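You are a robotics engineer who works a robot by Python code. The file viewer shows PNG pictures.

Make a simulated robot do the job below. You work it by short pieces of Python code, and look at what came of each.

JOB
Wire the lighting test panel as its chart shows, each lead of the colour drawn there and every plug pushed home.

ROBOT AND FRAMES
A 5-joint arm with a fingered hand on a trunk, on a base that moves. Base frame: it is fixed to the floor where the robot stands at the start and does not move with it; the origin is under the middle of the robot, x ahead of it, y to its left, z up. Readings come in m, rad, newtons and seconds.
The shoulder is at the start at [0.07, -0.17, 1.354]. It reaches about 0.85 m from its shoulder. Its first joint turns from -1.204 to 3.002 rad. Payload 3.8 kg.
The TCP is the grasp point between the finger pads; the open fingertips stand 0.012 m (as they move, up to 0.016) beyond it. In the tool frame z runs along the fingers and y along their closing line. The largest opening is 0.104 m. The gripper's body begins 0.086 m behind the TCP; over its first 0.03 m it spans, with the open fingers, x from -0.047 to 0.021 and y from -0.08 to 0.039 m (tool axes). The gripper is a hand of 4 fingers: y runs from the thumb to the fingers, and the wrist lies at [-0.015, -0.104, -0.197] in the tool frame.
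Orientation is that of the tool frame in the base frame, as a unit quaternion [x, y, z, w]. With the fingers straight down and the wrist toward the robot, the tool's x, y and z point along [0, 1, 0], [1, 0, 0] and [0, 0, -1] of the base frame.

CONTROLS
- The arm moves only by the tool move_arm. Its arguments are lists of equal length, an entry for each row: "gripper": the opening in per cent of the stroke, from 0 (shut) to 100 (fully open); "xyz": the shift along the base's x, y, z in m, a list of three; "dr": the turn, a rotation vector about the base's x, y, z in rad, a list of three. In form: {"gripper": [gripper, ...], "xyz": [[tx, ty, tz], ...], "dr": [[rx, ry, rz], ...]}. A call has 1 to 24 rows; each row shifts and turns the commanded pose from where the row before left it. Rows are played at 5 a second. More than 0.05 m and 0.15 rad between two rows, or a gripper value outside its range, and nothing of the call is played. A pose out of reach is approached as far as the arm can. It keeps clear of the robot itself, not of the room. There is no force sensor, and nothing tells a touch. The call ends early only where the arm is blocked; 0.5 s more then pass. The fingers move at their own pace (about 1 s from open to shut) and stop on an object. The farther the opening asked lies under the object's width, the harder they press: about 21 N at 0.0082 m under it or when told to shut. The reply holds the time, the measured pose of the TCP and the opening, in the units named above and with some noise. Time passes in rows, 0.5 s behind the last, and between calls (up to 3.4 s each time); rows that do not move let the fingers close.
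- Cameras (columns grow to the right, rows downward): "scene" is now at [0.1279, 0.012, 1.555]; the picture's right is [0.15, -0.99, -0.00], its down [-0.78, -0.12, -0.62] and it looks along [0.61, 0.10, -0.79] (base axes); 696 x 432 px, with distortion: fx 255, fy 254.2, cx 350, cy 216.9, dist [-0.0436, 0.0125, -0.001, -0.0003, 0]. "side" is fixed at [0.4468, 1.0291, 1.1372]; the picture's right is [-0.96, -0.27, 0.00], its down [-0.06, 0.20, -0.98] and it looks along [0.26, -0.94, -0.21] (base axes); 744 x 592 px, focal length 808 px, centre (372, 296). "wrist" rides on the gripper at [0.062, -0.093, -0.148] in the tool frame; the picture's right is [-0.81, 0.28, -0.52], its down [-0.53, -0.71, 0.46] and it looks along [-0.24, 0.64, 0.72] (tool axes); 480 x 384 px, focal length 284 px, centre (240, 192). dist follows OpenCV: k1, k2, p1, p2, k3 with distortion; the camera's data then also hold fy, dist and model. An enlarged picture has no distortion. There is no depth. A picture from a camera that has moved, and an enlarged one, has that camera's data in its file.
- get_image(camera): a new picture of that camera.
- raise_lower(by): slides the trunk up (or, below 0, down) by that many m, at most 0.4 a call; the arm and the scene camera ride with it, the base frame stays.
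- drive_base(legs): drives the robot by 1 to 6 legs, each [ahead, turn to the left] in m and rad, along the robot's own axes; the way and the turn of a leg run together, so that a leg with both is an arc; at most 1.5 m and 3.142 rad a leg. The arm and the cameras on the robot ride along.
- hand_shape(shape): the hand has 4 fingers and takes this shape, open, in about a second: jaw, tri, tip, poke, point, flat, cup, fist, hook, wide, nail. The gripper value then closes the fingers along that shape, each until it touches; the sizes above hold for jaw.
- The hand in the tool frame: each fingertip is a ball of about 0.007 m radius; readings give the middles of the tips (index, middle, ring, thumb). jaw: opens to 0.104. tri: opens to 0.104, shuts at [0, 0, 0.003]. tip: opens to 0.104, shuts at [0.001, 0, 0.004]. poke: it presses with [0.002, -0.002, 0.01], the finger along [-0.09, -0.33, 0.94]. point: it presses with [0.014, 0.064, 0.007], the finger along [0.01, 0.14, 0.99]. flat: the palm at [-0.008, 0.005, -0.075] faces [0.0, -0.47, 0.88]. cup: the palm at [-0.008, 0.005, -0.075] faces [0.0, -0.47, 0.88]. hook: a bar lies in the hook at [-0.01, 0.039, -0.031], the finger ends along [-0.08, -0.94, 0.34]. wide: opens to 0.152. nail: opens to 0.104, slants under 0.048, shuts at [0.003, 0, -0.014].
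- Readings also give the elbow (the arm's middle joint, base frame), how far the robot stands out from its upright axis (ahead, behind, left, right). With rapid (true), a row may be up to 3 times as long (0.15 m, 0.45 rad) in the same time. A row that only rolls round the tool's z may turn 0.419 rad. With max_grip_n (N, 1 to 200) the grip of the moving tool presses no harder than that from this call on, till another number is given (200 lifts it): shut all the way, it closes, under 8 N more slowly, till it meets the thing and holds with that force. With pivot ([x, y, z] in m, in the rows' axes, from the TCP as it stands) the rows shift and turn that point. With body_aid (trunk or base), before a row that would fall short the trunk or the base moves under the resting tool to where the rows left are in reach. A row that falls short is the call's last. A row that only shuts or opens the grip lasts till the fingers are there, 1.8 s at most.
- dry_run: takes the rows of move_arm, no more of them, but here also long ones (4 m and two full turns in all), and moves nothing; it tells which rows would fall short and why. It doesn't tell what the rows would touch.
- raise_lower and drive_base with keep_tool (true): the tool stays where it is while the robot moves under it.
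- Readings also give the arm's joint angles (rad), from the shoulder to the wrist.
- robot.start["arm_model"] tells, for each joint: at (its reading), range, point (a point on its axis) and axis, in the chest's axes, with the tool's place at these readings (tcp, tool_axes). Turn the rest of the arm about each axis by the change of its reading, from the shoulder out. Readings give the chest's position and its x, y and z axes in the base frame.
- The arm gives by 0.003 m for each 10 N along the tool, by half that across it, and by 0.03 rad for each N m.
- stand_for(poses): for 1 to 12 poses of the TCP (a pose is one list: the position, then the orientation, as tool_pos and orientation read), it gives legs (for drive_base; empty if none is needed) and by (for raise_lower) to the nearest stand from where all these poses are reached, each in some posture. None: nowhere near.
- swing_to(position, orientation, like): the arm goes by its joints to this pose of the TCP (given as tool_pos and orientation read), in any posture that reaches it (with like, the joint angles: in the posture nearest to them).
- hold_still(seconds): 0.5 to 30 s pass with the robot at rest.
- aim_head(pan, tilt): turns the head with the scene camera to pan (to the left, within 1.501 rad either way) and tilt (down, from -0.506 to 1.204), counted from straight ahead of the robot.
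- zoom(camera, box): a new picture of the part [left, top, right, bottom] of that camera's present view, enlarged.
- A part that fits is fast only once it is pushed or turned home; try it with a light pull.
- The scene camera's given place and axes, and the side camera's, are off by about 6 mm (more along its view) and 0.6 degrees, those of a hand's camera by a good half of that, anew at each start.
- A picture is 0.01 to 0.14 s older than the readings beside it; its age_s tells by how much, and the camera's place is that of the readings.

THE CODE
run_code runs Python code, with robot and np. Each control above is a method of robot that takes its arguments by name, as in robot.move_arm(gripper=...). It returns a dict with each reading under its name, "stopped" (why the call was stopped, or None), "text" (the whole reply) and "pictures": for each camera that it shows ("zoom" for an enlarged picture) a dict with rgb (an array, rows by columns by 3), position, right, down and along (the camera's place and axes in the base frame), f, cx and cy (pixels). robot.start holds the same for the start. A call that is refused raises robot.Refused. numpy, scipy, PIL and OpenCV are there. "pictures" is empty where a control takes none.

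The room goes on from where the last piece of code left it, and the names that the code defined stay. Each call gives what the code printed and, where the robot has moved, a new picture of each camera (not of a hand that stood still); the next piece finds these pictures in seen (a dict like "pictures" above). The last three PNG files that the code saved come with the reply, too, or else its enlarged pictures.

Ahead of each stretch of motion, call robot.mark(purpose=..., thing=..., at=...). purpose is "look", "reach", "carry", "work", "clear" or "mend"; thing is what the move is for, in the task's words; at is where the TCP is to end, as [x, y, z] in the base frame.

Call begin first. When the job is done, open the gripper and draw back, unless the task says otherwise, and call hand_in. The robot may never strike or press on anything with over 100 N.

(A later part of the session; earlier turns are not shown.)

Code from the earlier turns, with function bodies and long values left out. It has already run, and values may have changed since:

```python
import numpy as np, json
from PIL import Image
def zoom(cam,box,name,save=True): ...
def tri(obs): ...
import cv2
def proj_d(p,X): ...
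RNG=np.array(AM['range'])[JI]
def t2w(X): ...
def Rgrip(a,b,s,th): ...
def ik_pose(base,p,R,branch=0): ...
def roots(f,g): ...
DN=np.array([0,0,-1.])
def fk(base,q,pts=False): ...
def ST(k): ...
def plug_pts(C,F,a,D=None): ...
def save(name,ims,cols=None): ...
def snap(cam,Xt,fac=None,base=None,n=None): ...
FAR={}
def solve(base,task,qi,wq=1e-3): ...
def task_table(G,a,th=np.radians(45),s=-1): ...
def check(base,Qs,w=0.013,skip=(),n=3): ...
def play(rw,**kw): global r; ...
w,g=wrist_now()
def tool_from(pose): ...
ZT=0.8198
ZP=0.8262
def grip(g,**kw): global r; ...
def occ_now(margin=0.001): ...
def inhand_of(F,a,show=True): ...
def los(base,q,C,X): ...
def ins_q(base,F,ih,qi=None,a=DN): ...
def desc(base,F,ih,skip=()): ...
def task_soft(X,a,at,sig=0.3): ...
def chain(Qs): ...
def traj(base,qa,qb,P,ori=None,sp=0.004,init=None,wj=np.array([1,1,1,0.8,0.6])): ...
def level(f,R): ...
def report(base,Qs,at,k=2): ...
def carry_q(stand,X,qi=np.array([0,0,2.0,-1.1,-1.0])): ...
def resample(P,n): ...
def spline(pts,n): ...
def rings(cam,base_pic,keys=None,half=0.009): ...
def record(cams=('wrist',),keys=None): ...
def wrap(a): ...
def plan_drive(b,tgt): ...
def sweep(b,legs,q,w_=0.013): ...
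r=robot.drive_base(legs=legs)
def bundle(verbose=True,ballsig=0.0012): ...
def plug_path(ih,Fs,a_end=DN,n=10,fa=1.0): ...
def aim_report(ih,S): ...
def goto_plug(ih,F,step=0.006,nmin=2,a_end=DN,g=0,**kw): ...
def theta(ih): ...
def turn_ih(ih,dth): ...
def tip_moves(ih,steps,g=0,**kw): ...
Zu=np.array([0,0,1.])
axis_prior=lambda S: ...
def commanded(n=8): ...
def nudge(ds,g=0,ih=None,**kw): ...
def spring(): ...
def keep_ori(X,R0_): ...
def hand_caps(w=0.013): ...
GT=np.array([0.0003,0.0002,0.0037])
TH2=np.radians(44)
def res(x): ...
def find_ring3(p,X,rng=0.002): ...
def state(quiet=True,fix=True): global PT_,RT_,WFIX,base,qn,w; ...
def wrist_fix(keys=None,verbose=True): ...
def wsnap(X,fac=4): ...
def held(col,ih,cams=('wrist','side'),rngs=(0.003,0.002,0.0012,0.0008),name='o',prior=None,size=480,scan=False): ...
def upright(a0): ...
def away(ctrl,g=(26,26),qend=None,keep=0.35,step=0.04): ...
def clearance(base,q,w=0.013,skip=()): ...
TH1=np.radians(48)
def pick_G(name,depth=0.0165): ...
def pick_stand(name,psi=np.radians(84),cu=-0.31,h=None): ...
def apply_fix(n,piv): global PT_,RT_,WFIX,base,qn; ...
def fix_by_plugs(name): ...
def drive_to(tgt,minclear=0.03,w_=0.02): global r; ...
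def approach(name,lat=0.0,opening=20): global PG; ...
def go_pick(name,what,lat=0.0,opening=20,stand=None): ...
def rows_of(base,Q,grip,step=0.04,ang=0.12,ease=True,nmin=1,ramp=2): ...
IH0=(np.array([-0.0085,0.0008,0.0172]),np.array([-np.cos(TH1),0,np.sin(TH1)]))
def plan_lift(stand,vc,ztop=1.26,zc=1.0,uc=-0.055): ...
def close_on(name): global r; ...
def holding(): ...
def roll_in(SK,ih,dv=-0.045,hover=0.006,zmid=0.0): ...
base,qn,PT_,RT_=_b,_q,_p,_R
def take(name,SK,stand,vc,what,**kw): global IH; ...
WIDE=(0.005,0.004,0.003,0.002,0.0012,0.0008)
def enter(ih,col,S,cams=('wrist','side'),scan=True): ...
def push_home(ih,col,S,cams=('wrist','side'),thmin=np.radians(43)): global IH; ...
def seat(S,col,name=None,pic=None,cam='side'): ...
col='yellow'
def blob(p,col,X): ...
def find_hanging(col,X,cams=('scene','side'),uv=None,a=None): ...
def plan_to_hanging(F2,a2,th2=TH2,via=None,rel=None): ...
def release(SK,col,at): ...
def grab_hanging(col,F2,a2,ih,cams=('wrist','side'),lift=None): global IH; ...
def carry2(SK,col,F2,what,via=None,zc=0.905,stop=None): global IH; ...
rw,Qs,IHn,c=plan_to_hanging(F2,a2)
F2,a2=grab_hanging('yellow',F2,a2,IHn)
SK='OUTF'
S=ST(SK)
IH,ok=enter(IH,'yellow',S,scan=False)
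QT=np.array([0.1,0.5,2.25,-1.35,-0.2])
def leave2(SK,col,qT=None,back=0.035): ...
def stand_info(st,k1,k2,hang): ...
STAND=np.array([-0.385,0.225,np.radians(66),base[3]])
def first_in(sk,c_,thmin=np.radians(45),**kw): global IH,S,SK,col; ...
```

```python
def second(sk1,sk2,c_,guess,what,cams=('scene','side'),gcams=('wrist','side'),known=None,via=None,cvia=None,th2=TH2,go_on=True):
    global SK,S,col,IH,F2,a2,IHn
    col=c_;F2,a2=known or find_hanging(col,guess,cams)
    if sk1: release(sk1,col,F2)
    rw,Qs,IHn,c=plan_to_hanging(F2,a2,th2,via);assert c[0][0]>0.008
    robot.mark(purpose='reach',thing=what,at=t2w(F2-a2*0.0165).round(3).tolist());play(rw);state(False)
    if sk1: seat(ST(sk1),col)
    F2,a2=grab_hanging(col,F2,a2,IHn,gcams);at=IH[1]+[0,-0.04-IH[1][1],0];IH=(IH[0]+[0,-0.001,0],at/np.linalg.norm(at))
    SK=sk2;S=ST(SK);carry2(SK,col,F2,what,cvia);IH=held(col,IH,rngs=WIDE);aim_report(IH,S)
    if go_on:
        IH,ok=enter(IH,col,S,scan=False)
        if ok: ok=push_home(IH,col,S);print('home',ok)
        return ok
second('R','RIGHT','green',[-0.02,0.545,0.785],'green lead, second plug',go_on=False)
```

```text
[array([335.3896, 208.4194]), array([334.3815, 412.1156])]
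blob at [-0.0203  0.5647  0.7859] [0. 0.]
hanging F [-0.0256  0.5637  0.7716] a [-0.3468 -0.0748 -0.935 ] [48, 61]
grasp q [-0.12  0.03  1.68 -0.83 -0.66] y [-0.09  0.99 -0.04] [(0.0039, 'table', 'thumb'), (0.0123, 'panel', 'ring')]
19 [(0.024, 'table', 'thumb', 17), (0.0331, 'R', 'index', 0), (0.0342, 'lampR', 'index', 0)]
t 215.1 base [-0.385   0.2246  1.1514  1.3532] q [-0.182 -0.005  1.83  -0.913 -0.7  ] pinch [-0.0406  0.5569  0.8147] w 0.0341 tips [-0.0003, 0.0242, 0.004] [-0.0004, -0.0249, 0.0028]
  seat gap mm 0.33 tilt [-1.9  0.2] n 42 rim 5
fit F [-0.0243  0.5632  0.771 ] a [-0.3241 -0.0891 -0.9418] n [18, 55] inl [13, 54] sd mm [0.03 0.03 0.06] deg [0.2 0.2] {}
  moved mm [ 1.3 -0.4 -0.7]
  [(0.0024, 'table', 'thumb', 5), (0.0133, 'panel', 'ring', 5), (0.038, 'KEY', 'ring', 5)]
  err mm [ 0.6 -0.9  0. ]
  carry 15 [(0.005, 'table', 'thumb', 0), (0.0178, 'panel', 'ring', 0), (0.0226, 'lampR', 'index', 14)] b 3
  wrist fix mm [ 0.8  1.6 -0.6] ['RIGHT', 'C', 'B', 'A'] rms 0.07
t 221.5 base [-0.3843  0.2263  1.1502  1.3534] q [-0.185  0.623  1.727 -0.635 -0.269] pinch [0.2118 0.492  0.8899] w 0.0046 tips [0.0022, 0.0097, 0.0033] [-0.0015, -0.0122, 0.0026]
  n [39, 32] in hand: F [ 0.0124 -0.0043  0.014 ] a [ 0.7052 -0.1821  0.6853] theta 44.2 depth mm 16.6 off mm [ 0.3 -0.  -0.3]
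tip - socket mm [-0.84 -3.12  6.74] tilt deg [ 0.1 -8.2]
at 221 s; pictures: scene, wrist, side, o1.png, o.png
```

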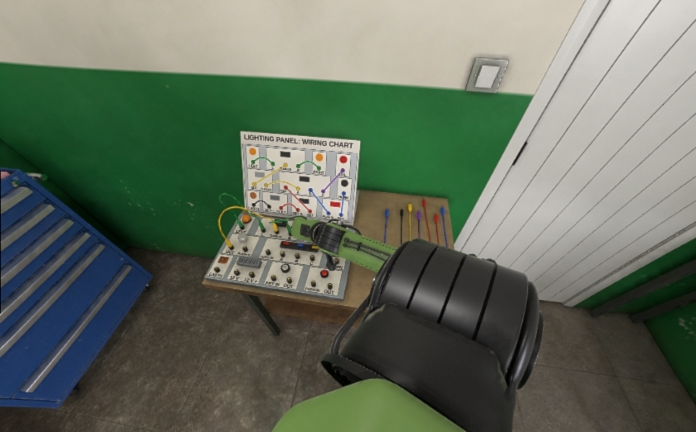

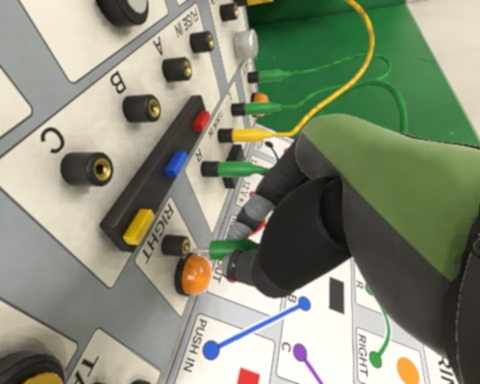

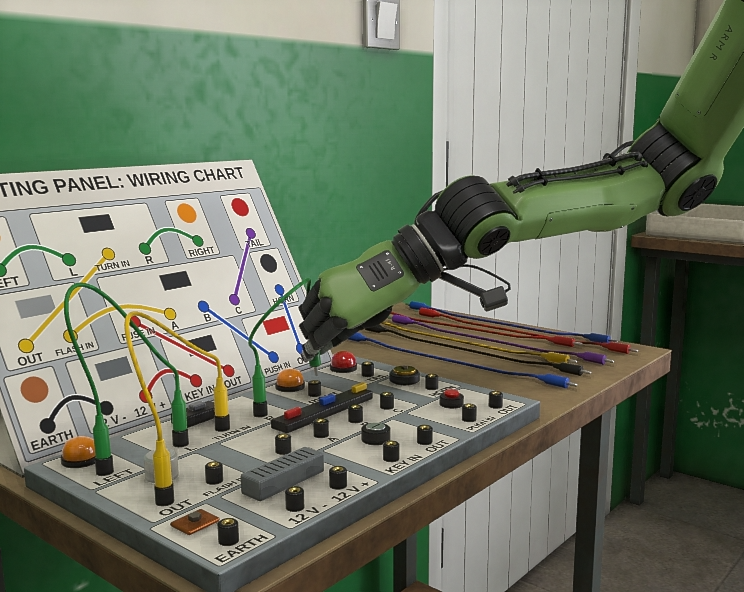

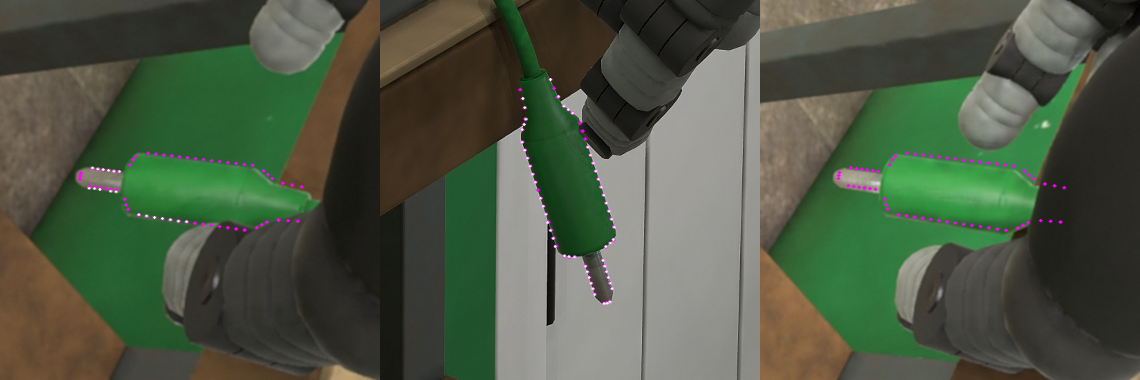

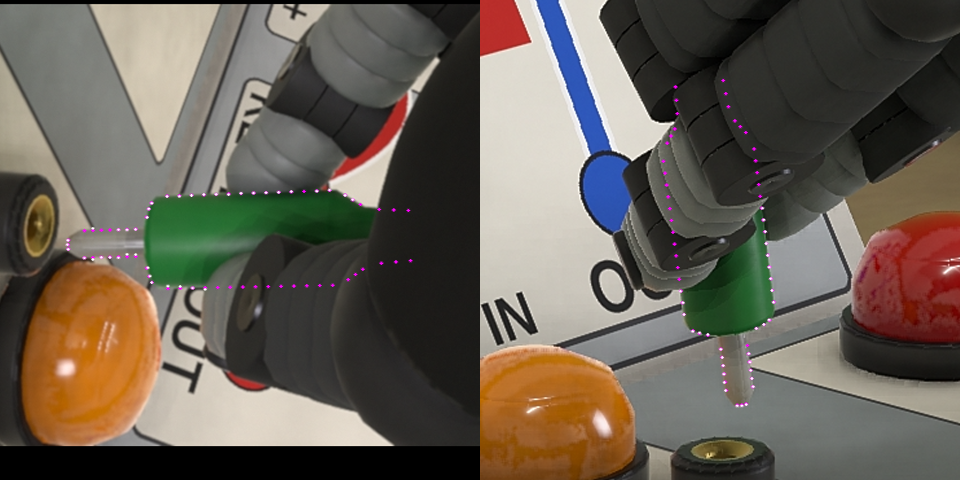

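```python
def finish2():
    global IH
    state();IH,ok=enter(IH,col,S,scan=False)
    if ok: ok=push_home(IH,col,S);print('home',ok)
    return ok
finish2()
```

```text
n [34, 29] in hand: F [ 0.0124 -0.0043  0.014 ] a [ 0.7065 -0.1817  0.684 ] theta 44.1 depth mm 16.6 off mm [ 0.3 -0.  -0.3]
tip - socket mm [-0.89 -3.08  6.74] tilt deg [ 0.  -8.2]
  clear [(0.0183, 'lampR', 'thumb', 1), (0.0367, 'panel', 'thumb', 1)]
  t 222.2 off plan mm [ 0.81 -0.34  0.02] mrad [ 0.3 -3.2  3.7] tips [0.0022, 0.0097, 0.0033] [-0.0015, -0.0122, 0.0026]
  n [39, 29] in hand: F [ 0.0123 -0.0044  0.0141] a [ 0.7026 -0.1921  0.6851] theta 44.3 depth mm 16.6 off mm [ 0.2  0.  -0.2]
tip - socket mm [ 1.17 -0.59  3.  ] tilt deg [ 0.4 -3. ]
  clear [(0.014, 'lampR', 'thumb', 3), (0.0292, 'panel', 'thumb', 3)]
  t 223.4 off plan mm [-0.05  0.55  0.93] mrad [ 0.6  0.4 -2.5] tips [0.0022, 0.0097, 0.0033] [-0.0033, -0.0117, 0.0022]
  n [34, 32] in hand: F [ 0.0117 -0.0046  0.0138] a [ 0.7003 -0.217   0.6801] theta 44.2 depth mm 16.8 off mm [ 0.4  0.  -0.5]
tip - socket mm [ 0.09 -0.08 -2.93] tilt deg [ 0.4 -4.5]
entered
  clear [(0.0119, 'lampR', 'thumb', 2), (0.0172, 'panel', 'thumb', 3)]
  t 224.5 off plan mm [-1.39  1.84  4.74] mrad [ 3.1 -6.7  3.6] tips [0.0022, 0.0097, 0.0033] [-0.0054, -0.0106, 0.0009]
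  n [29, 22] in hand: F [ 0.0097 -0.0044  0.0138] a [ 0.6803 -0.2601  0.6852] theta 45.2 depth mm 16.8 off mm [-0.1  0.4  0.2]
tip - socket mm [ 0.2  -0.26 -8.79] tilt deg [ 1.7 -2.2]
  clear [(0.0124, 'lampR', 'thumb', 1), (0.0149, 'panel', 'thumb', 3)]
  t 225.5 off plan mm [0.03 1.48 2.56] mrad [ 4.1 -1.6  2.3] tips [0.0022, 0.0097, 0.0033] [-0.0054, -0.0106, 0.0009]
  spring mm [ 0.9 -5.4 -9.3]
  seat gap mm 0.1 tilt [-0.2 -0.1] n 18 rim 6
  clear [(0.012, 'lampR', 'thumb', 0), (0.0221, 'panel', 'thumb', 0)]
  t 226.3 off plan mm [  1.71  -5.73 -10.62] mrad [-13.    6.6  -6.5] tips [0.0022, 0.0097, 0.0033] [-0.0027, -0.0125, 0.0028]
  spring mm [-1.3  0.5  2.3]
  seat gap mm 0.25 tilt [-0.8 -0.2] n 20 rim 6
home True
at 226 s; pictures: scene, wrist, side, o.png, o1.png
```

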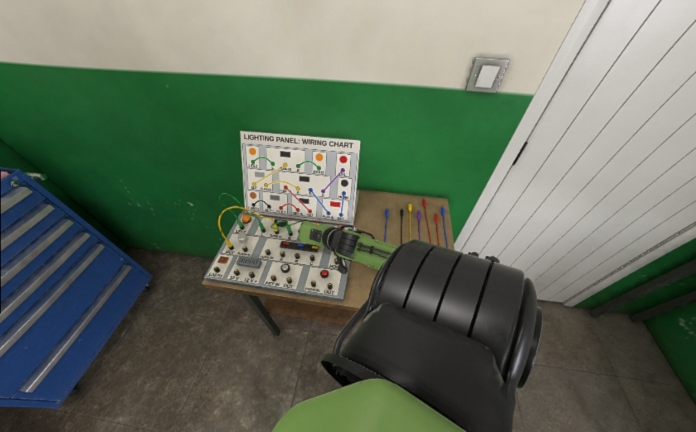

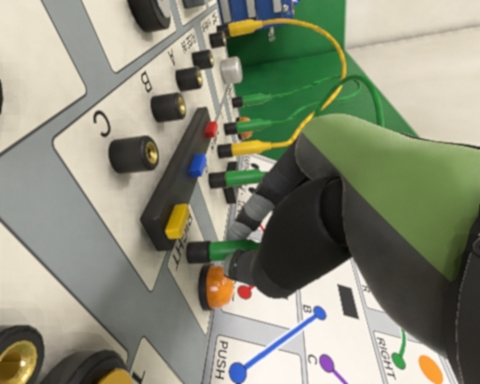

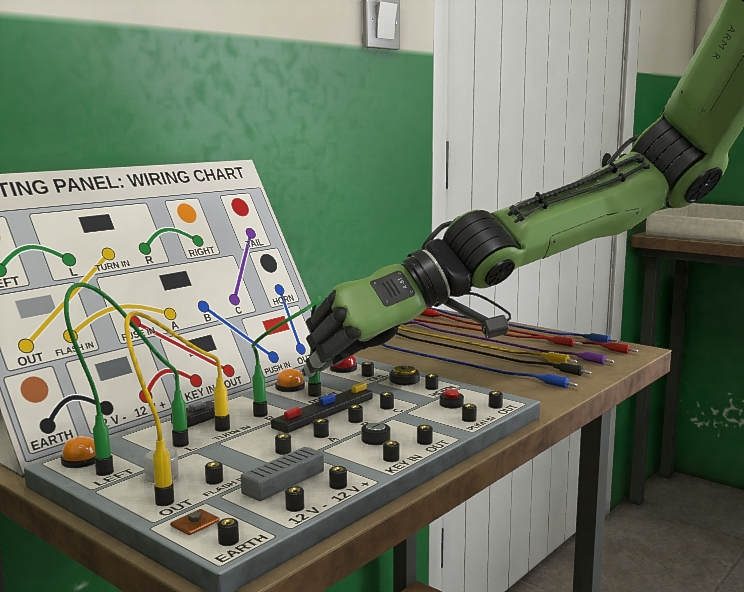

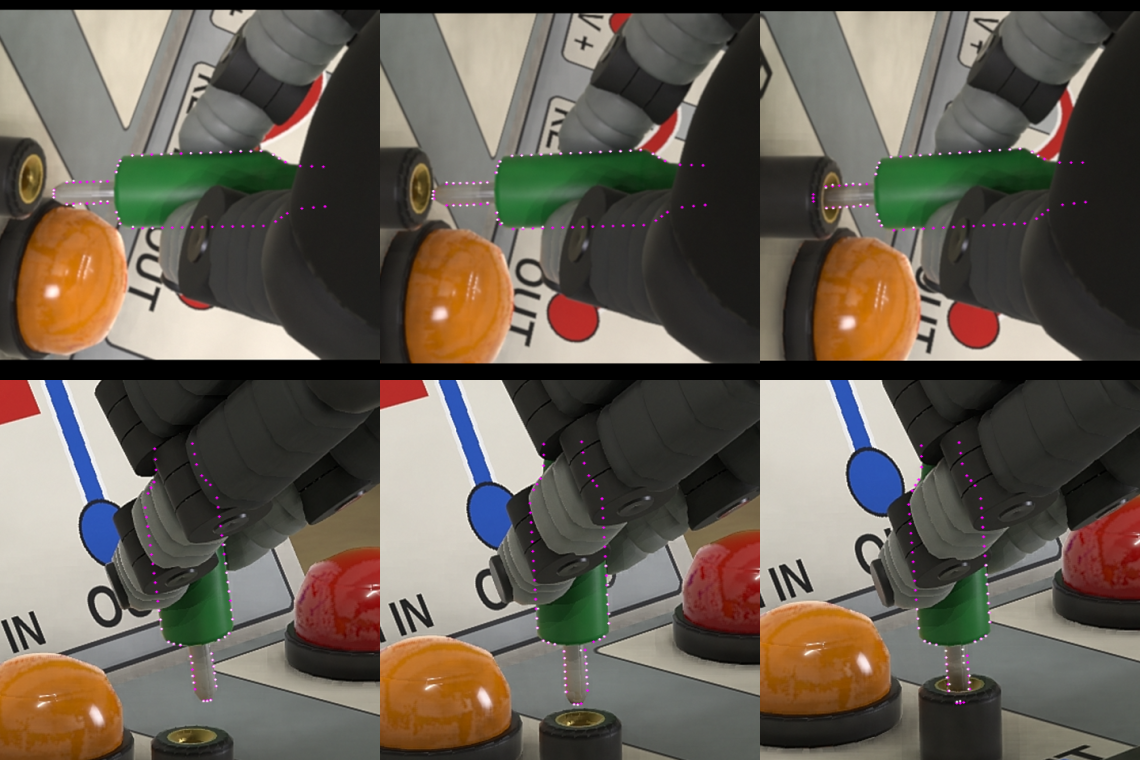

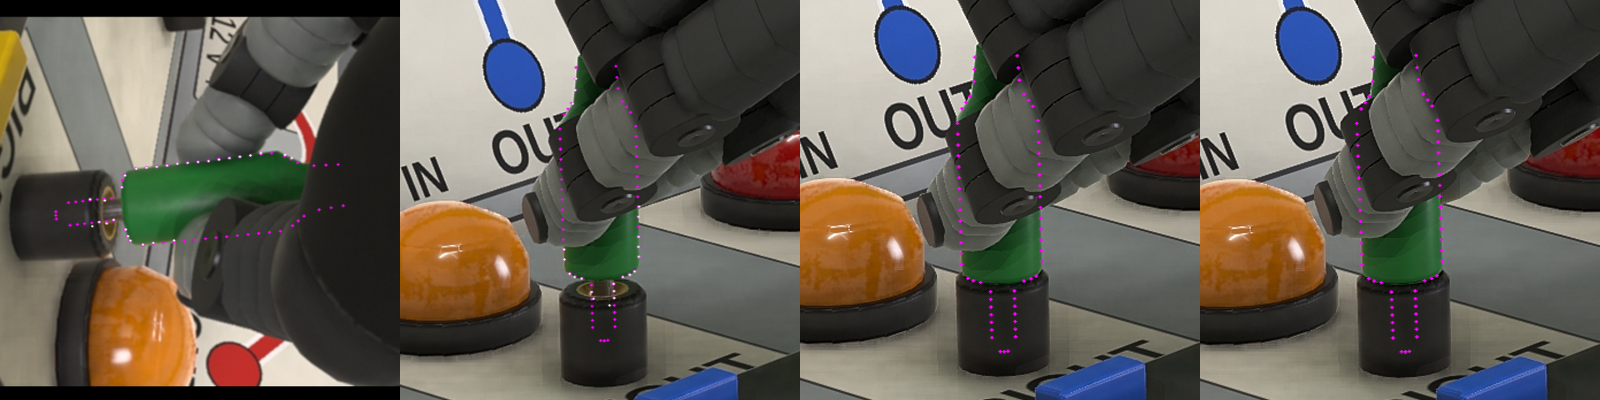

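```python
leave2('RIGHT','green')
def pick_stand(name,nxt=None,th1=None):
    G,a=pick_G(name);R=Rgrip(a,DN,-1,th1 or TH1);h=base[3];best=None
    for psi in np.radians([72,78,84,90,96]):
        for cu in (-0.30,-0.32,-0.34,-0.36,-0.38,-0.40):
            for cv,q in roots(lambda cv:ik_pose((cu,cv,psi,h),G-R@GT,R),np.arange(-0.36,0.2,0.02)):
                if q[1]<0.6 or q[2]<0.78 or cv<-0.30: continue
                b=np.array([cu,cv,psi,h]);c=0
                for o in [base]+([nxt] if nxt is not None else []):
                    D=o[:2]-b[:2];t=np.arctan2(D[1],D[0]);c+=np.linalg.norm(D)+0.35*(abs(wrap(t-psi))+abs(wrap(t-o[2])))
                if best is None or c<best[0]: best=(c,b,q)
    return best[1],best[2]
for k in FAR:
    b,q=pick_stand(k);print(k,b,q.round(2),[x for x in clearance(b,q,0.020,skip=(k,))[:4] if x[1]!='table'])
b,q=pick_stand('yel2')
for dep in (0.0165,0.014):
    for t_ in (48,45):
        G,a=pick_G('yel2',dep);R=Rgrip(a,DN,-1,np.radians(t_));bb,qq=pick_stand('yel2',th1=np.radians(t_));qq=solve(bb,task_table(G+[0,-0.001,0],a,np.radians(t_)),qq);print(dep,t_,clearance(bb,qq,0.018,skip=('yel2',))[:3])
p=snap('scene',np.array([0.41,0.14,ZP]),fac=5);im=p['rgb'].copy()
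for k,(F,a) in FAR.items():
    for uv in proj_d(p,plug_pts(p['position'],F,a)[0]): cv2.circle(im,(int(uv[0]),int(uv[1])),0,(255,0,255),-1)
Image.fromarray(im).save('o.png')
```

```text
10 [(0.0031, 'RIGHT', 'thumb', 0), (0.0145, 'lampR', 'thumb', 0), (0.0213, 'panel', 'thumb', 0)]
  seat gap mm 0.42 tilt [0.1 0.7] n 44 rim 6
blu1 [-0.4     0.1415  1.2566  1.3541] [-0.31  0.93  0.88  0.2   0.05] [(0.0166, 'blk', 'thumb'), (0.0572, 'yel2', 'thumb'), (0.0701, 'chart', 'mid')]
blk [-0.4     0.1145  1.2566  1.3541] [-0.32  0.94  0.78  0.31  0.06] [(0.0078, 'yel2', 'thumb'), (0.0171, 'blu1', 'index'), (0.0215, 'pur', 'thumb')]
yel2 [-0.36    0.063   1.2566  1.3541] [-0.31  0.93  0.85  0.23  0.06] [(-0.0019, 'blk', 'index'), (0.0008, 'pur', 'thumb'), (0.0262, 'red1', 'thumb')]
pur [-0.4     0.0369  1.2566  1.3541] [-0.31  0.93  0.83  0.25  0.06] [(0.0128, 'yel2', 'index'), (0.0225, 'red2', 'thumb'), (0.0249, 'blk', 'index')]
red1 [-0.32   -0.0727  1.3614  1.3541] [-0.29  0.93  0.84  0.21  0.06] [(0.0117, 'pur', 'index'), (0.0179, 'yel2', 'index'), (0.0185, 'red2', 'thumb')]
red2 [-0.4    -0.0414  1.2566  1.3541] [-0.3   0.93  0.87  0.21  0.05] [(0.0118, 'blu2', 'thumb'), (0.0264, 'pur', 'index'), (0.0474, 'red1', 'index')]
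blu2 [-0.36   -0.0625  1.2566  1.3541] [-0.31  0.93  0.85  0.24  0.06] [(-0.0016, 'red2', 'index'), (0.0381, 'red1', 'index'), (0.0489, 'pur', 'index')]
0.0165 48 [(-0.0013, 'blk', 'index'), (0.0008, 'pur', 'thumb'), (0.0009, 'table', 'thumb')]
0.0165 45 [(-0.0004, 'blk', 'index'), (0.0009, 'table', 'thumb'), (0.0016, 'pur', 'thumb')]
0.014 48 [(-0.0002, 'blk', 'index'), (0.0008, 'table', 'thumb'), (0.0018, 'pur', 'thumb')]
0.014 45 [(0.0006, 'blk', 'index'), (0.0009, 'table', 'thumb'), (0.0024, 'pur', 'thumb')]
at 230 s; pictures: scene, wrist, side, o1.png, o2.png, o.png
```

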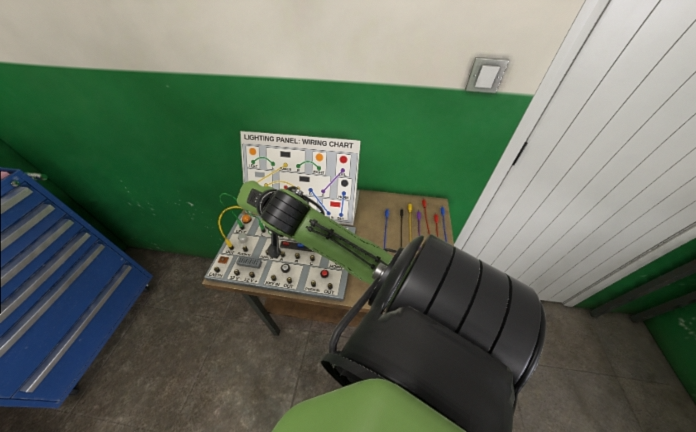

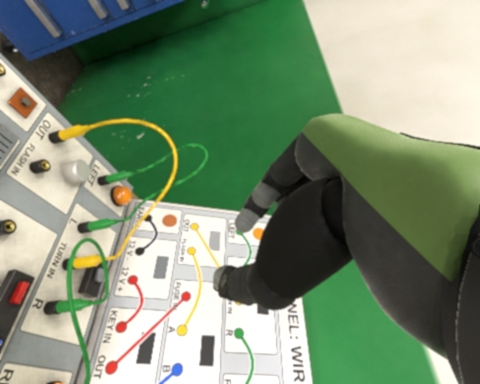

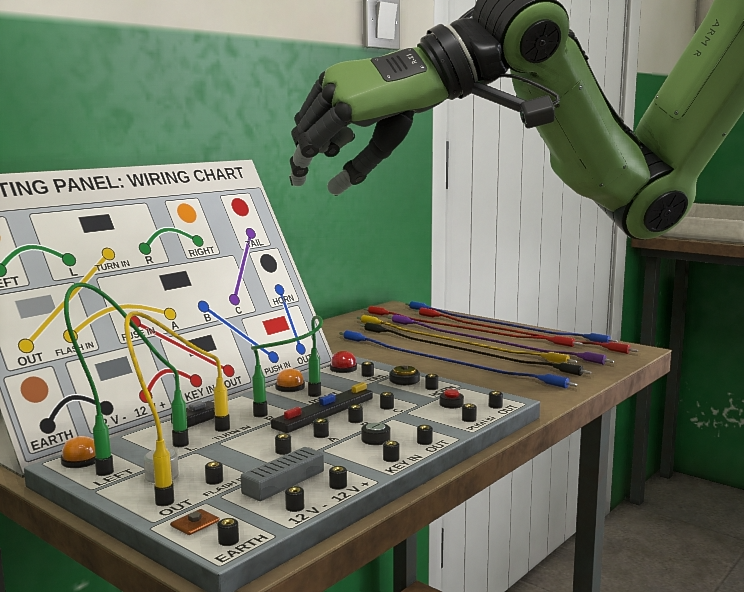

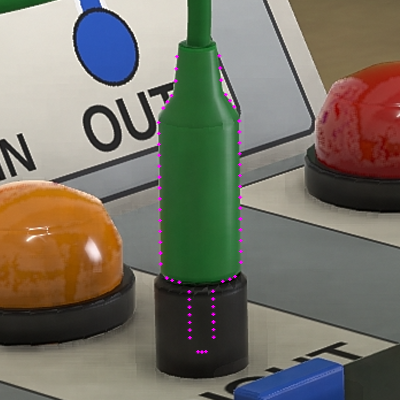

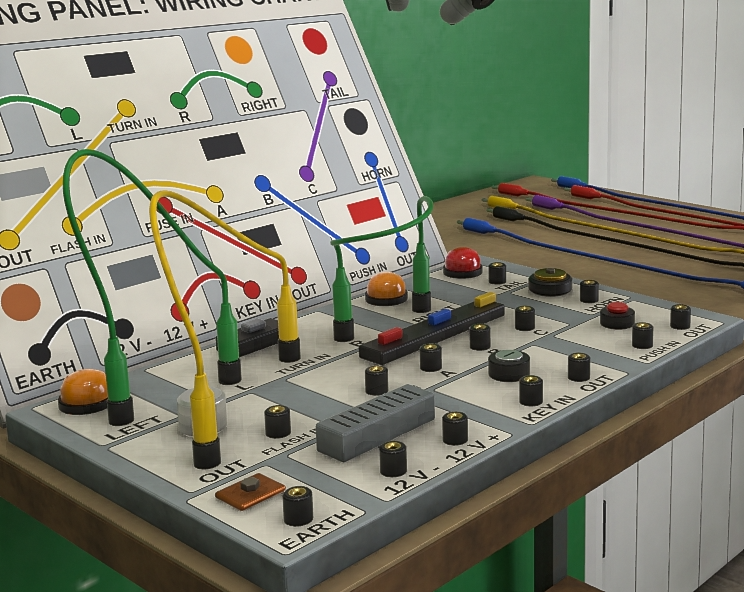

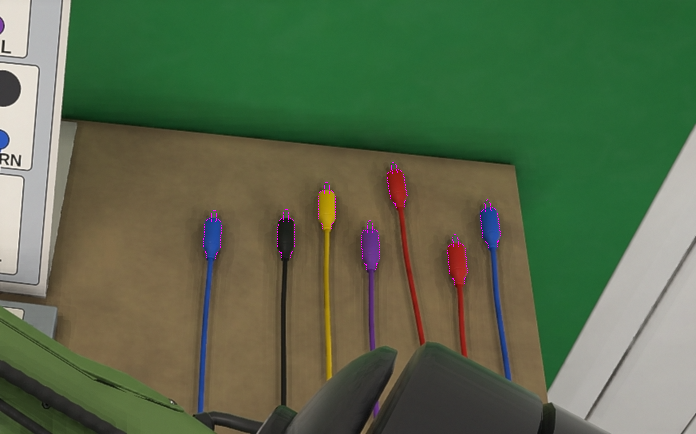

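```python
state(False)
p1=snap('side',np.array([0.17,0.54,0.91]),fac=3.5);p2=snap('wrist',np.array([0.17,0.54,0.91]),base=w,fac=1.6);p3=snap('scene',np.array([0.17,0.54,0.91]),fac=4)
for n_,p in (('o',p1),('o1',p2),('o2',p3)): Image.fromarray(p['rgb']).save(n_+'.png')
```

```text
t 229.9 base [-0.3847  0.2242  1.1513  1.3541] q [ 0.098  0.497  2.251 -1.346 -0.197] pinch [0.129  0.5629 1.0826] w 0.0283 tips [0.0, 0.0214, 0.0038] [-0.0006, -0.0217, 0.0033]
at 230 s; pictures: o.png, o1.png, o2.png
```

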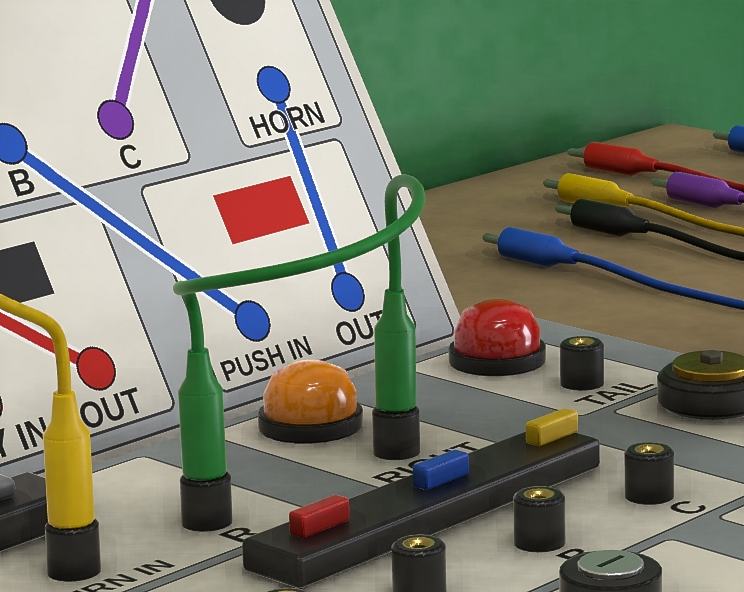

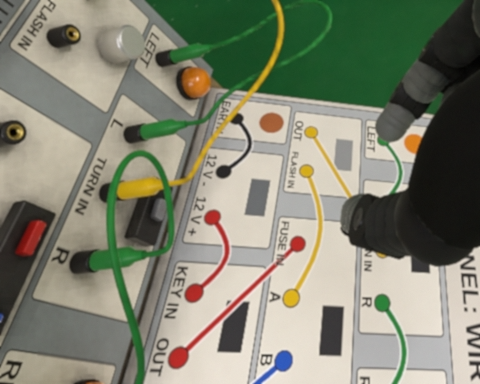

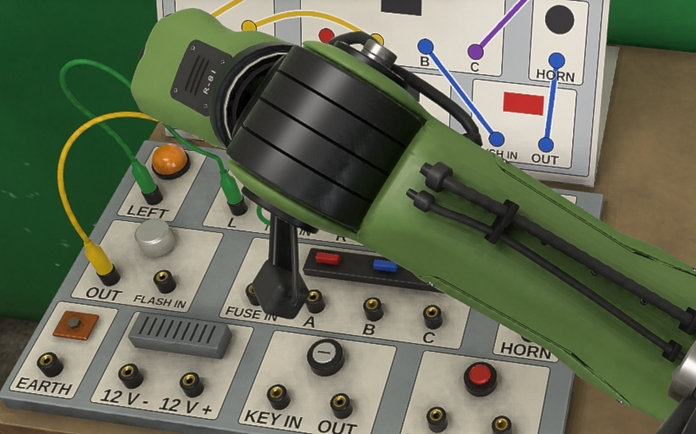

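```python
def match_curves(pa,A,pb,B):
    B=resample(np.c_[np.array(B,float),np.zeros(len(B))],400)[:,:2];out=[]
    for a_ in A:
        e=np.array([tri([(pa,*a_),(pb,*b_)])[1][0] for b_ in B]);c=[i for i in range(len(B)) if e[i]<0.0012 and e[i]<=e[max(0,i-6):i+7].min()]
        print(a_,[(B[i].round().tolist(),tri([(pa,*a_),(pb,*B[i])])[0].round(3).tolist()) for i in c])
match_curves(p2,[(168,245),(168,200),(160,170),(138,152),(115,180),(111,220),(112,260),(125,330),(140,380)],p1,[(199,350),(192,305),(180,288),(200,285),(300,265),(380,238),(410,217),(420,198),(412,183),(400,180),(392,200),(395,290)])
```

```text
(168, 245) [([183.0, 293.0], [0.213, 0.574, 0.911]), ([192.0, 286.0], [0.211, 0.573, 0.913])]
(168, 200) [([180.0, 288.0], [0.191, 0.594, 0.921])]
(160, 170) [([187.0, 298.0], [0.174, 0.606, 0.924]), ([202.0, 285.0], [0.17, 0.604, 0.928])]
(138, 152) [([198.0, 345.0], [0.162, 0.614, 0.915]), ([279.0, 269.0], [0.143, 0.601, 0.936])]
(115, 180) [([368.0, 242.0], [0.132, 0.578, 0.941]), ([417.0, 193.0], [0.121, 0.571, 0.955]), ([393.0, 218.0], [0.126, 0.575, 0.948])]
(111, 220) [([398.0, 226.0], [0.139, 0.56, 0.94]), ([415.0, 208.0], [0.134, 0.558, 0.946]), ([393.0, 231.0], [0.14, 0.561, 0.939])]
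(112, 260) [([404.0, 221.0], [0.151, 0.545, 0.936]), ([412.0, 214.0], [0.149, 0.544, 0.939]), ([393.0, 233.0], [0.155, 0.546, 0.933])]
(125, 330) [([361.0, 244.0], [0.193, 0.521, 0.918]), ([415.0, 189.0], [0.173, 0.518, 0.937]), ([392.0, 213.0], [0.182, 0.519, 0.929])]
(140, 380) [([320.0, 258.0], [0.231, 0.502, 0.902]), ([399.0, 181.0], [0.198, 0.499, 0.932])]
at 230 s; pictures: none, as the robot has not moved
```

```python
DEPTH={'yel2':0.015}
def pick_G(name,depth=None):
    F,a=FAR[name];G=F-a*(depth or DEPTH.get(name,0.0165));G[2]=ZT+0.0088;return G,a
STAND=np.array([-0.385,0.36,np.radians(66),base[3]]);stand_info(STAND,'FLASH','A',[-0.012,0.72,0.69])
go_pick('yel2','yellow lead, first plug',lat=-0.0008,opening=18.5,stand=pick_stand('yel2',STAND))
```

```text
[-0.385  0.36   1.152  1.354] 
    FLASH b98 q[-0.2  0.5  1.7 -0.7  1.6] (0.0168, 'can', 'index') see-10/17 
    hang b20 q[-0.1  0.   1.2 -0.1 -1. ] (0.0266, 'table', 'ring') see-7/1 
    A b16 q[-0.5  0.7  1.9 -0.4 -0.3] (0.0168, 'fuses', 'thumb') see2/14
legs [[-0.024, 0.666], [-0.113, 0.0], [-0.024, -0.561]] max base u -0.358 hand u -0.193 0.113 clear (0.1694, 'OUTP', 'upper')
  landed [-0.3593  0.0679  1.2709  1.3537] wanted [-0.36    0.0672  1.2566  1.3541] None
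  theta 46.8 yaw -0.004 tilt -0.001
  18 [(0.0123, 'yel2', 'index', 17), (0.0165, 'blk', 'index', 17), (0.0185, 'pur', 'thumb', 17)]
hand is off its reading by [-0.1  1.1  0.9] mm [ 0.1  0.3 -0.5] mrad; rms mm 0.11 [38, 31, 38, 37, 30]
t 239.9 base [-0.3588  0.0681  1.2716  1.3536] q [-0.342  0.949  0.834  0.257  0.101] pinch [0.4168 0.1525 0.8277] w 0.0196 tips [-0.0001, 0.0159, 0.0033] [0.0, -0.0171, 0.0035]
hand is off its reading by [-0.3  0.5  0.6] mm [-0.2  0.4 -0.5] mrad; rms mm 0.15 [22, 38, 34, 27, 41]
  pinch - aim mm [-0.5  0.3 -0.3]
at 240 s; pictures: scene, wrist, side, o.png
```

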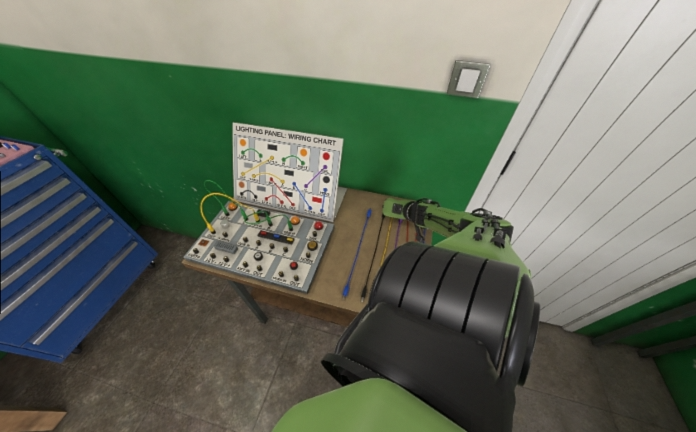

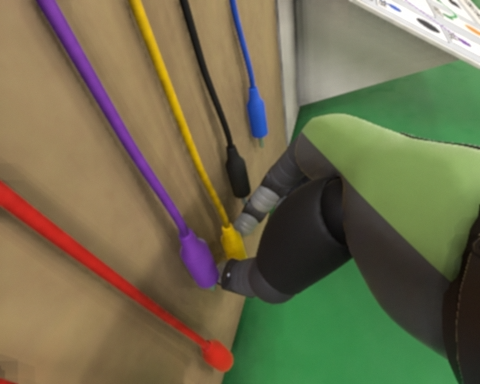

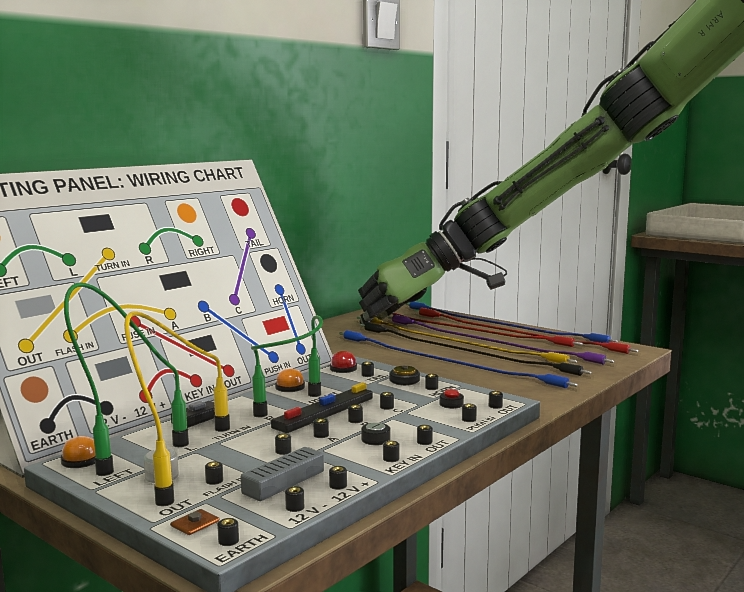

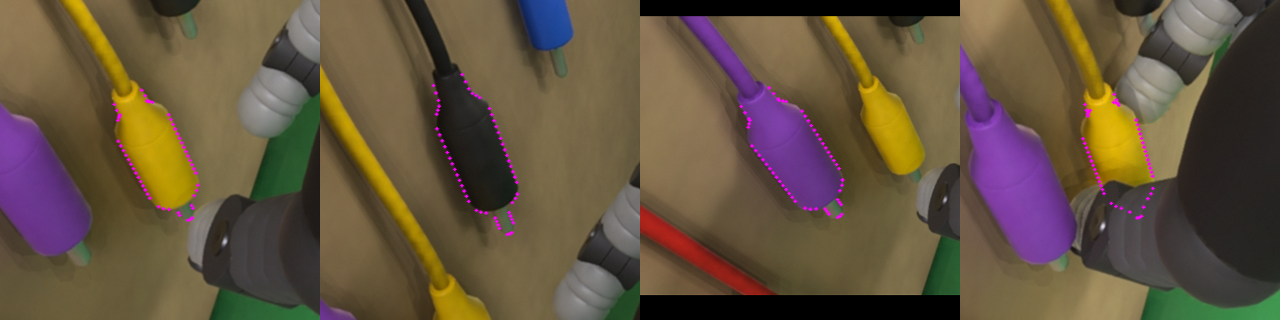

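```python
def roll_in(SK,ih,dv=-0.045,hover=0.006,low=True):
    S=ST(SK);qh=ins_q(base,S+Zu*(0.013+hover),ih);assert qh is not None
    G0=PT_+RT_@GT;ph_,Rh=fk(base,qh);pe=ph_+Rh@GT;du=pe[0]-G0[0];v0=pe[1]+dv
    if S[0]>0.18: pts=[[G0[0]+0.28*du,v0,0.985],[G0[0]+0.6*du,pe[1]+dv*0.6,0.955],[pe[0]-0.018,pe[1]+dv*0.1,0.92]];f0=0.35
    elif S[0]>0.08: pts=[[G0[0]+0.2*du,0.5*(v0+G0[1]),0.972],[G0[0]+0.48*du,v0,0.93],[pe[0]-0.028,pe[1]+dv*0.3,0.905]];f0=0.25
    else: pts=[[G0[0]+0.2*du,0.5*(v0+G0[1]),0.975],[G0[0]+0.5*du,v0,0.94],[pe[0]-0.012,pe[1]+dv*0.3,0.908]];f0=0.3
    P=spline([G0,*pts,pe],14)
    Q=traj(base,qn,qh,P,lambda f,R:(R@ih[1]-DN)*max(0,f-f0)*10,sp=0.005)
    rw,Qs=rows_of(base,Q,0,step=0.035,ang=0.145);c=check(base,Qs,skip=(SK,));print('  roll in',len(Qs)-1,c);return rw,Qs,c
take('yel2','FLASH',STAND,0.69,'yellow lead, first plug',ztop=1.34)
rw,Qs,c=roll_in('FLASH',turn_ih(IH,-0.06),dv=-0.02);report(base,Qs,IH[1],2)
```

```text
closed: width 0.0079 tip gap 0.0251 pinch-aim [ 0.1 -0.8 -0.6]
lift rows 16 26 qc [-0.22 -0.1   2.41 -1.24 -1.02] [(0.0336, 'blk', 'index', 0), (0.0385, 'pur', 'thumb', 0), (0.0411, 'table', 'index', 0)] q range [-0.7  -0.25  0.83 -1.9  -1.58] [0.35 1.56 2.42 0.26 0.71]
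!! time_s: 248.9
tool_pos: [0.5383, 0.3714, 1.2163]
orientation: [-0.006, 0.711, 0.131, 0.691]
width: 0.0101
shape: tip
fingertips: [[0.0008, 0.011, 0.0039], [-0.0081, -0.0017, -0.0585], [-0.0248, -0.0043, -0.0662], [0.0006, -0.012, 0.0032]]
joint angles: [0.066, -0.178, 0.0, 2.365, 0.0, -0.759, -1.599]
elbow: [0.2023, 0.0988, 1.0236]
out of reach, approached as far as the arm can: row 18 (row 18: the arm would meet the robot's body; short by 0.025 m and 0.07 rad)
joints allow a turn about the tool's z of: [0.0, 0.0]
trunk travel left (down, up): [-0.806, 0.134]
robot x, y, heading: [0.0403, 0.0849, 0.839]
stands out: [0.57, 0.272, 0.309, 0.309]
chest position: [0.0411, 0.08, 1.3532]
chest axes: [[0.6694, 0.7429, -0.0002], [-0.7429, 0.6694, 0.0003], [0.0004, -0.0001, 1.0]]
head pan, tilt: [-1.0, 0.85]
legs [[0.044, 0.468], [0.208, 0.0], [0.044, -0.588]] max base u -0.354 hand u -0.31 -0.001 clear (0.2372, 'table', 'upper')
  landed [-0.3856  0.3572  1.1482  1.3536] wanted [-0.385   0.36    1.1519  1.3541] None
  n [24, 8] in hand: F [-0.009   0.0008  0.0173] a [-0.7379 -0.0465  0.6733] theta 42.4 depth mm 16.5 off mm [2.4 1.5 2.8]
  roll in 25 [(0.0268, 'can', 'index', 25), (0.0303, 'battery', 'thumb', 24), (0.0338, 'TURN', 'ring', 25)]
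[0.    0.786 1.217] a [0.68 0.17 0.71] y [-0.47  0.86  0.19] [ 0.06 -0.18  2.36 -0.75 -1.59]
[0.001 0.785 1.209] a [0.78 0.14 0.61] y [-0.45  0.84  0.31] [ 0.06 -0.14  2.37 -0.75 -1.39]
[0.002 0.784 1.193] a [0.91 0.11 0.39] y [-0.37  0.78  0.5 ] [ 0.04 -0.08  2.37 -0.76 -1.04]
[0.003 0.782 1.173] a [0.98 0.11 0.14] y [-0.22  0.73  0.64] [ 0.03  0.    2.36 -0.78 -0.68]
[0.005 0.779 1.15 ] a [ 0.99  0.11 -0.13] y [-0.03  0.69  0.72] [ 0.01  0.08  2.34 -0.8  -0.32]
[0.007 0.777 1.127] a [ 0.91  0.1  -0.39] y [0.19 0.65 0.73] [-0.01  0.14  2.31 -0.83  0.02]
[0.009 0.773 1.104] a [ 0.78  0.08 -0.63] y [0.42 0.6  0.68] [-0.03  0.19  2.28 -0.85  0.35]
[0.011 0.77  1.081] a [ 0.58  0.07 -0.81] y [0.64 0.53 0.56] [-0.05  0.23  2.25 -0.87  0.66]
[0.014 0.764 1.056] a [ 0.36  0.06 -0.93] y [0.81 0.44 0.39] [-0.08  0.25  2.2  -0.88  0.96]
[0.018 0.754 1.02 ] a [ 0.12  0.08 -0.99] y [0.93 0.33 0.18] [-0.13  0.27  2.14 -0.86  1.25]
[0.032 0.719 0.964] a [-0.02  0.07 -1.  ] y [0.97 0.26 0.05] [-0.24  0.35  2.05 -0.74  1.48]
[0.066 0.674 0.929] a [-0.01  0.04 -1.  ] y [0.97 0.26 0.04] [-0.34  0.52  1.96 -0.59  1.63]
[0.113 0.693 0.897] a [-0.02  0.06 -1.  ] y [0.98 0.19 0.04] [-0.22  0.49  1.72 -0.47  1.63]
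at 255 s; pictures: scene, wrist, side, o2.png, o.png
```

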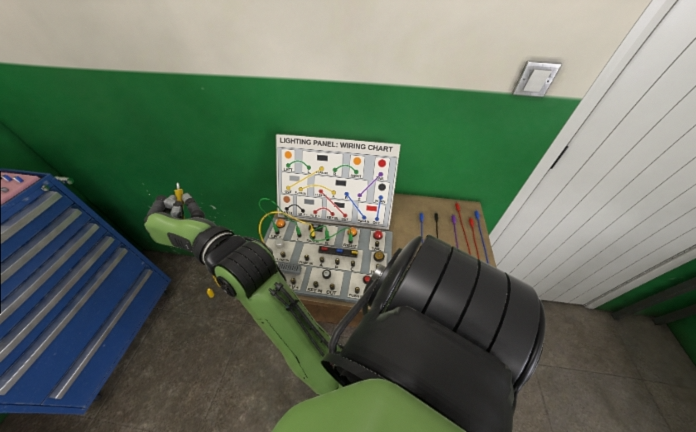

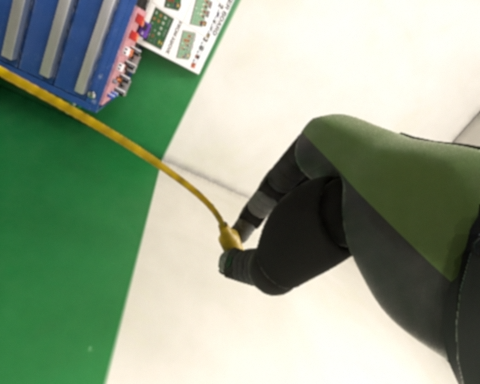

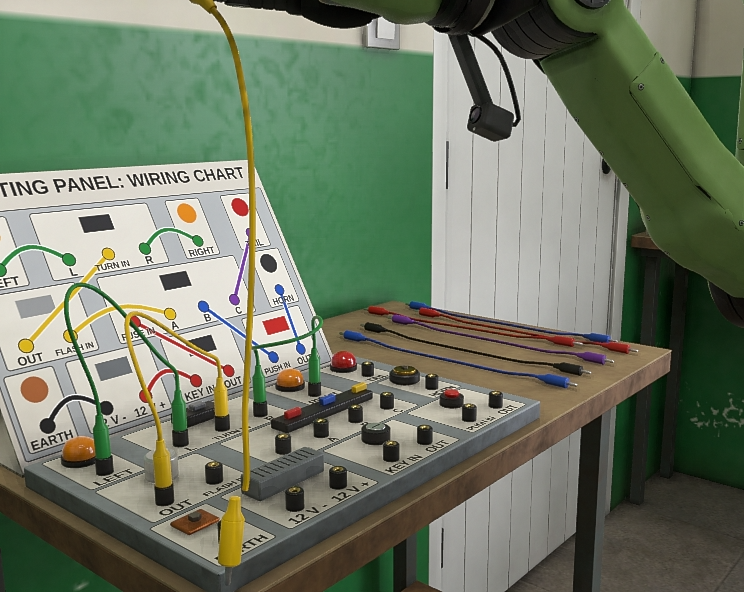

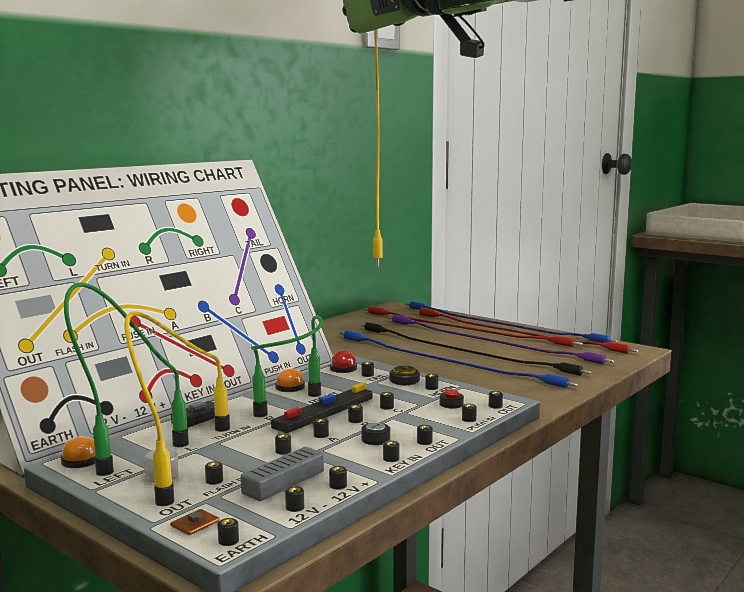

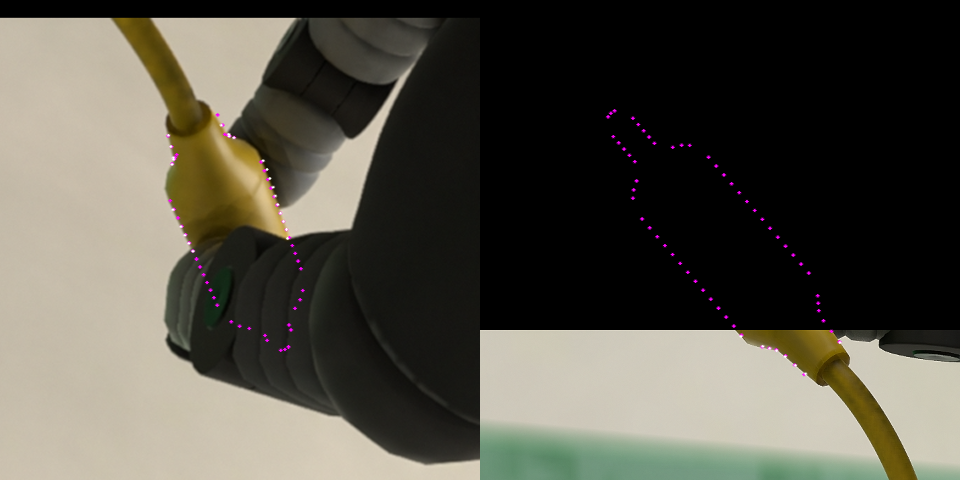

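```python
def dry(rw):
    """dry run of a whole path; later parts are reached by one long row"""
    n=len(rw['gripper'])
    d=robot.dry_run(**{k:v[:24] for k,v in rw.items()})
    if 'every row' not in d['text']: return d['text']
    return None
def play(rw,**kw):
    global r
    n=len(rw['gripper'])
    for i in range(0,n,24):
        part={k:v[i:i+24] for k,v in rw.items()}
        if len(part['gripper'])>5:
            t=dry(part)
            if t: raise RuntimeError('dry run: '+t)
        r=robot.move_arm(**part,**kw)
        if r['stopped'] or 'short' in r['text']: raise RuntimeError(r['text'])
    return r
RNG[1,0]=-0.28   # keeps the planner's paths off the trunk
state(False);spring()
qc=carry_q(base,np.array([-0.05,0.70,1.0]));G0=PT_+RT_@GT;pe=fk(base,qc)[0];print(qc)
P=spline([G0,[-0.022,0.755,1.11],pe],10);Q=traj(base,qn,qc,P,level,sp=0.012);rw,Qs=rows_of(base,Q,0,step=0.04,ramp=3);report(base,Qs,IH[1]);print(dry(rw))
```

```text
t 254.3 base [-0.3857  0.3572  1.1482  1.3537] q [ 0.063 -0.176  2.365 -0.752 -1.592] pinch [0.0033 0.7884 1.2166] w 0.0098 tips [0.0008, 0.011, 0.0039] [0.0007, -0.0108, 0.003]
  spring mm [ 0.6  0.7 -0.1]
[-0.181  -0.1     2.3729 -1.2301 -1.0281]
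[0.    0.786 1.217] a [0.68 0.17 0.71] y [-0.47  0.86  0.19] [ 0.06 -0.18  2.36 -0.75 -1.59]
[-0.001  0.784  1.207] a [0.75 0.16 0.64] y [-0.46  0.85  0.24] [ 0.05 -0.16  2.37 -0.77 -1.48]
[-0.008  0.768  1.146] a [0.8  0.26 0.54] y [-0.45  0.88  0.16] [-0.04 -0.14  2.37 -0.84 -1.43]
[-0.026  0.741  1.077] a [0.89 0.3  0.35] y [-0.41  0.9   0.15] [-0.15 -0.14  2.37 -0.91 -1.3 ]
[-0.046  0.712  1.027] a [0.95 0.27 0.13] y [-0.33  0.93  0.15] [-0.24 -0.14  2.38 -1.   -1.13]
[-0.052  0.701  1.006] a [ 0.96  0.27 -0.01] y [-0.31  0.95  0.08] [-0.19 -0.11  2.37 -1.19 -1.05]
None
at 259 s; pictures: scene, wrist, side
```

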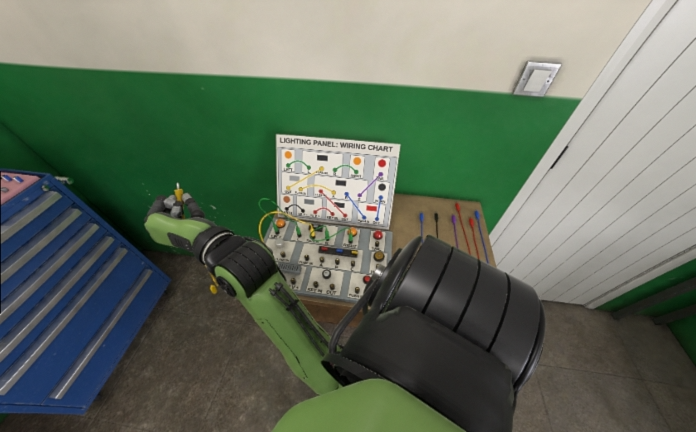

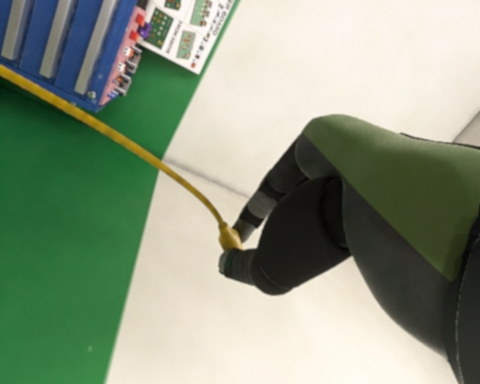

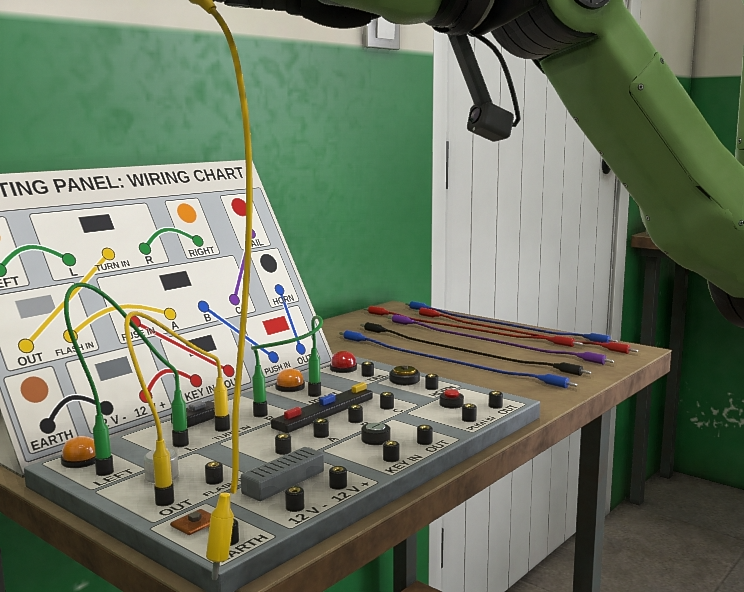

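```python
import inspect
Image.fromarray(robot.get_image(camera='scene')['pictures']['scene']['rgb']).save('a1.png')
Image.fromarray(robot.get_image(camera='side')['pictures']['side']['rgb']).save('a2.png')
Image.fromarray(robot.get_image(camera='wrist')['pictures']['wrist']['rgb']).save('a3.png')
print(len(rw['gripper']),np.sum(rw['xyz'],0))
```

```text
11 [-0.0841 -0.0574 -0.2139]
at 263 s; pictures: a1.png, a2.png, a3.png
```

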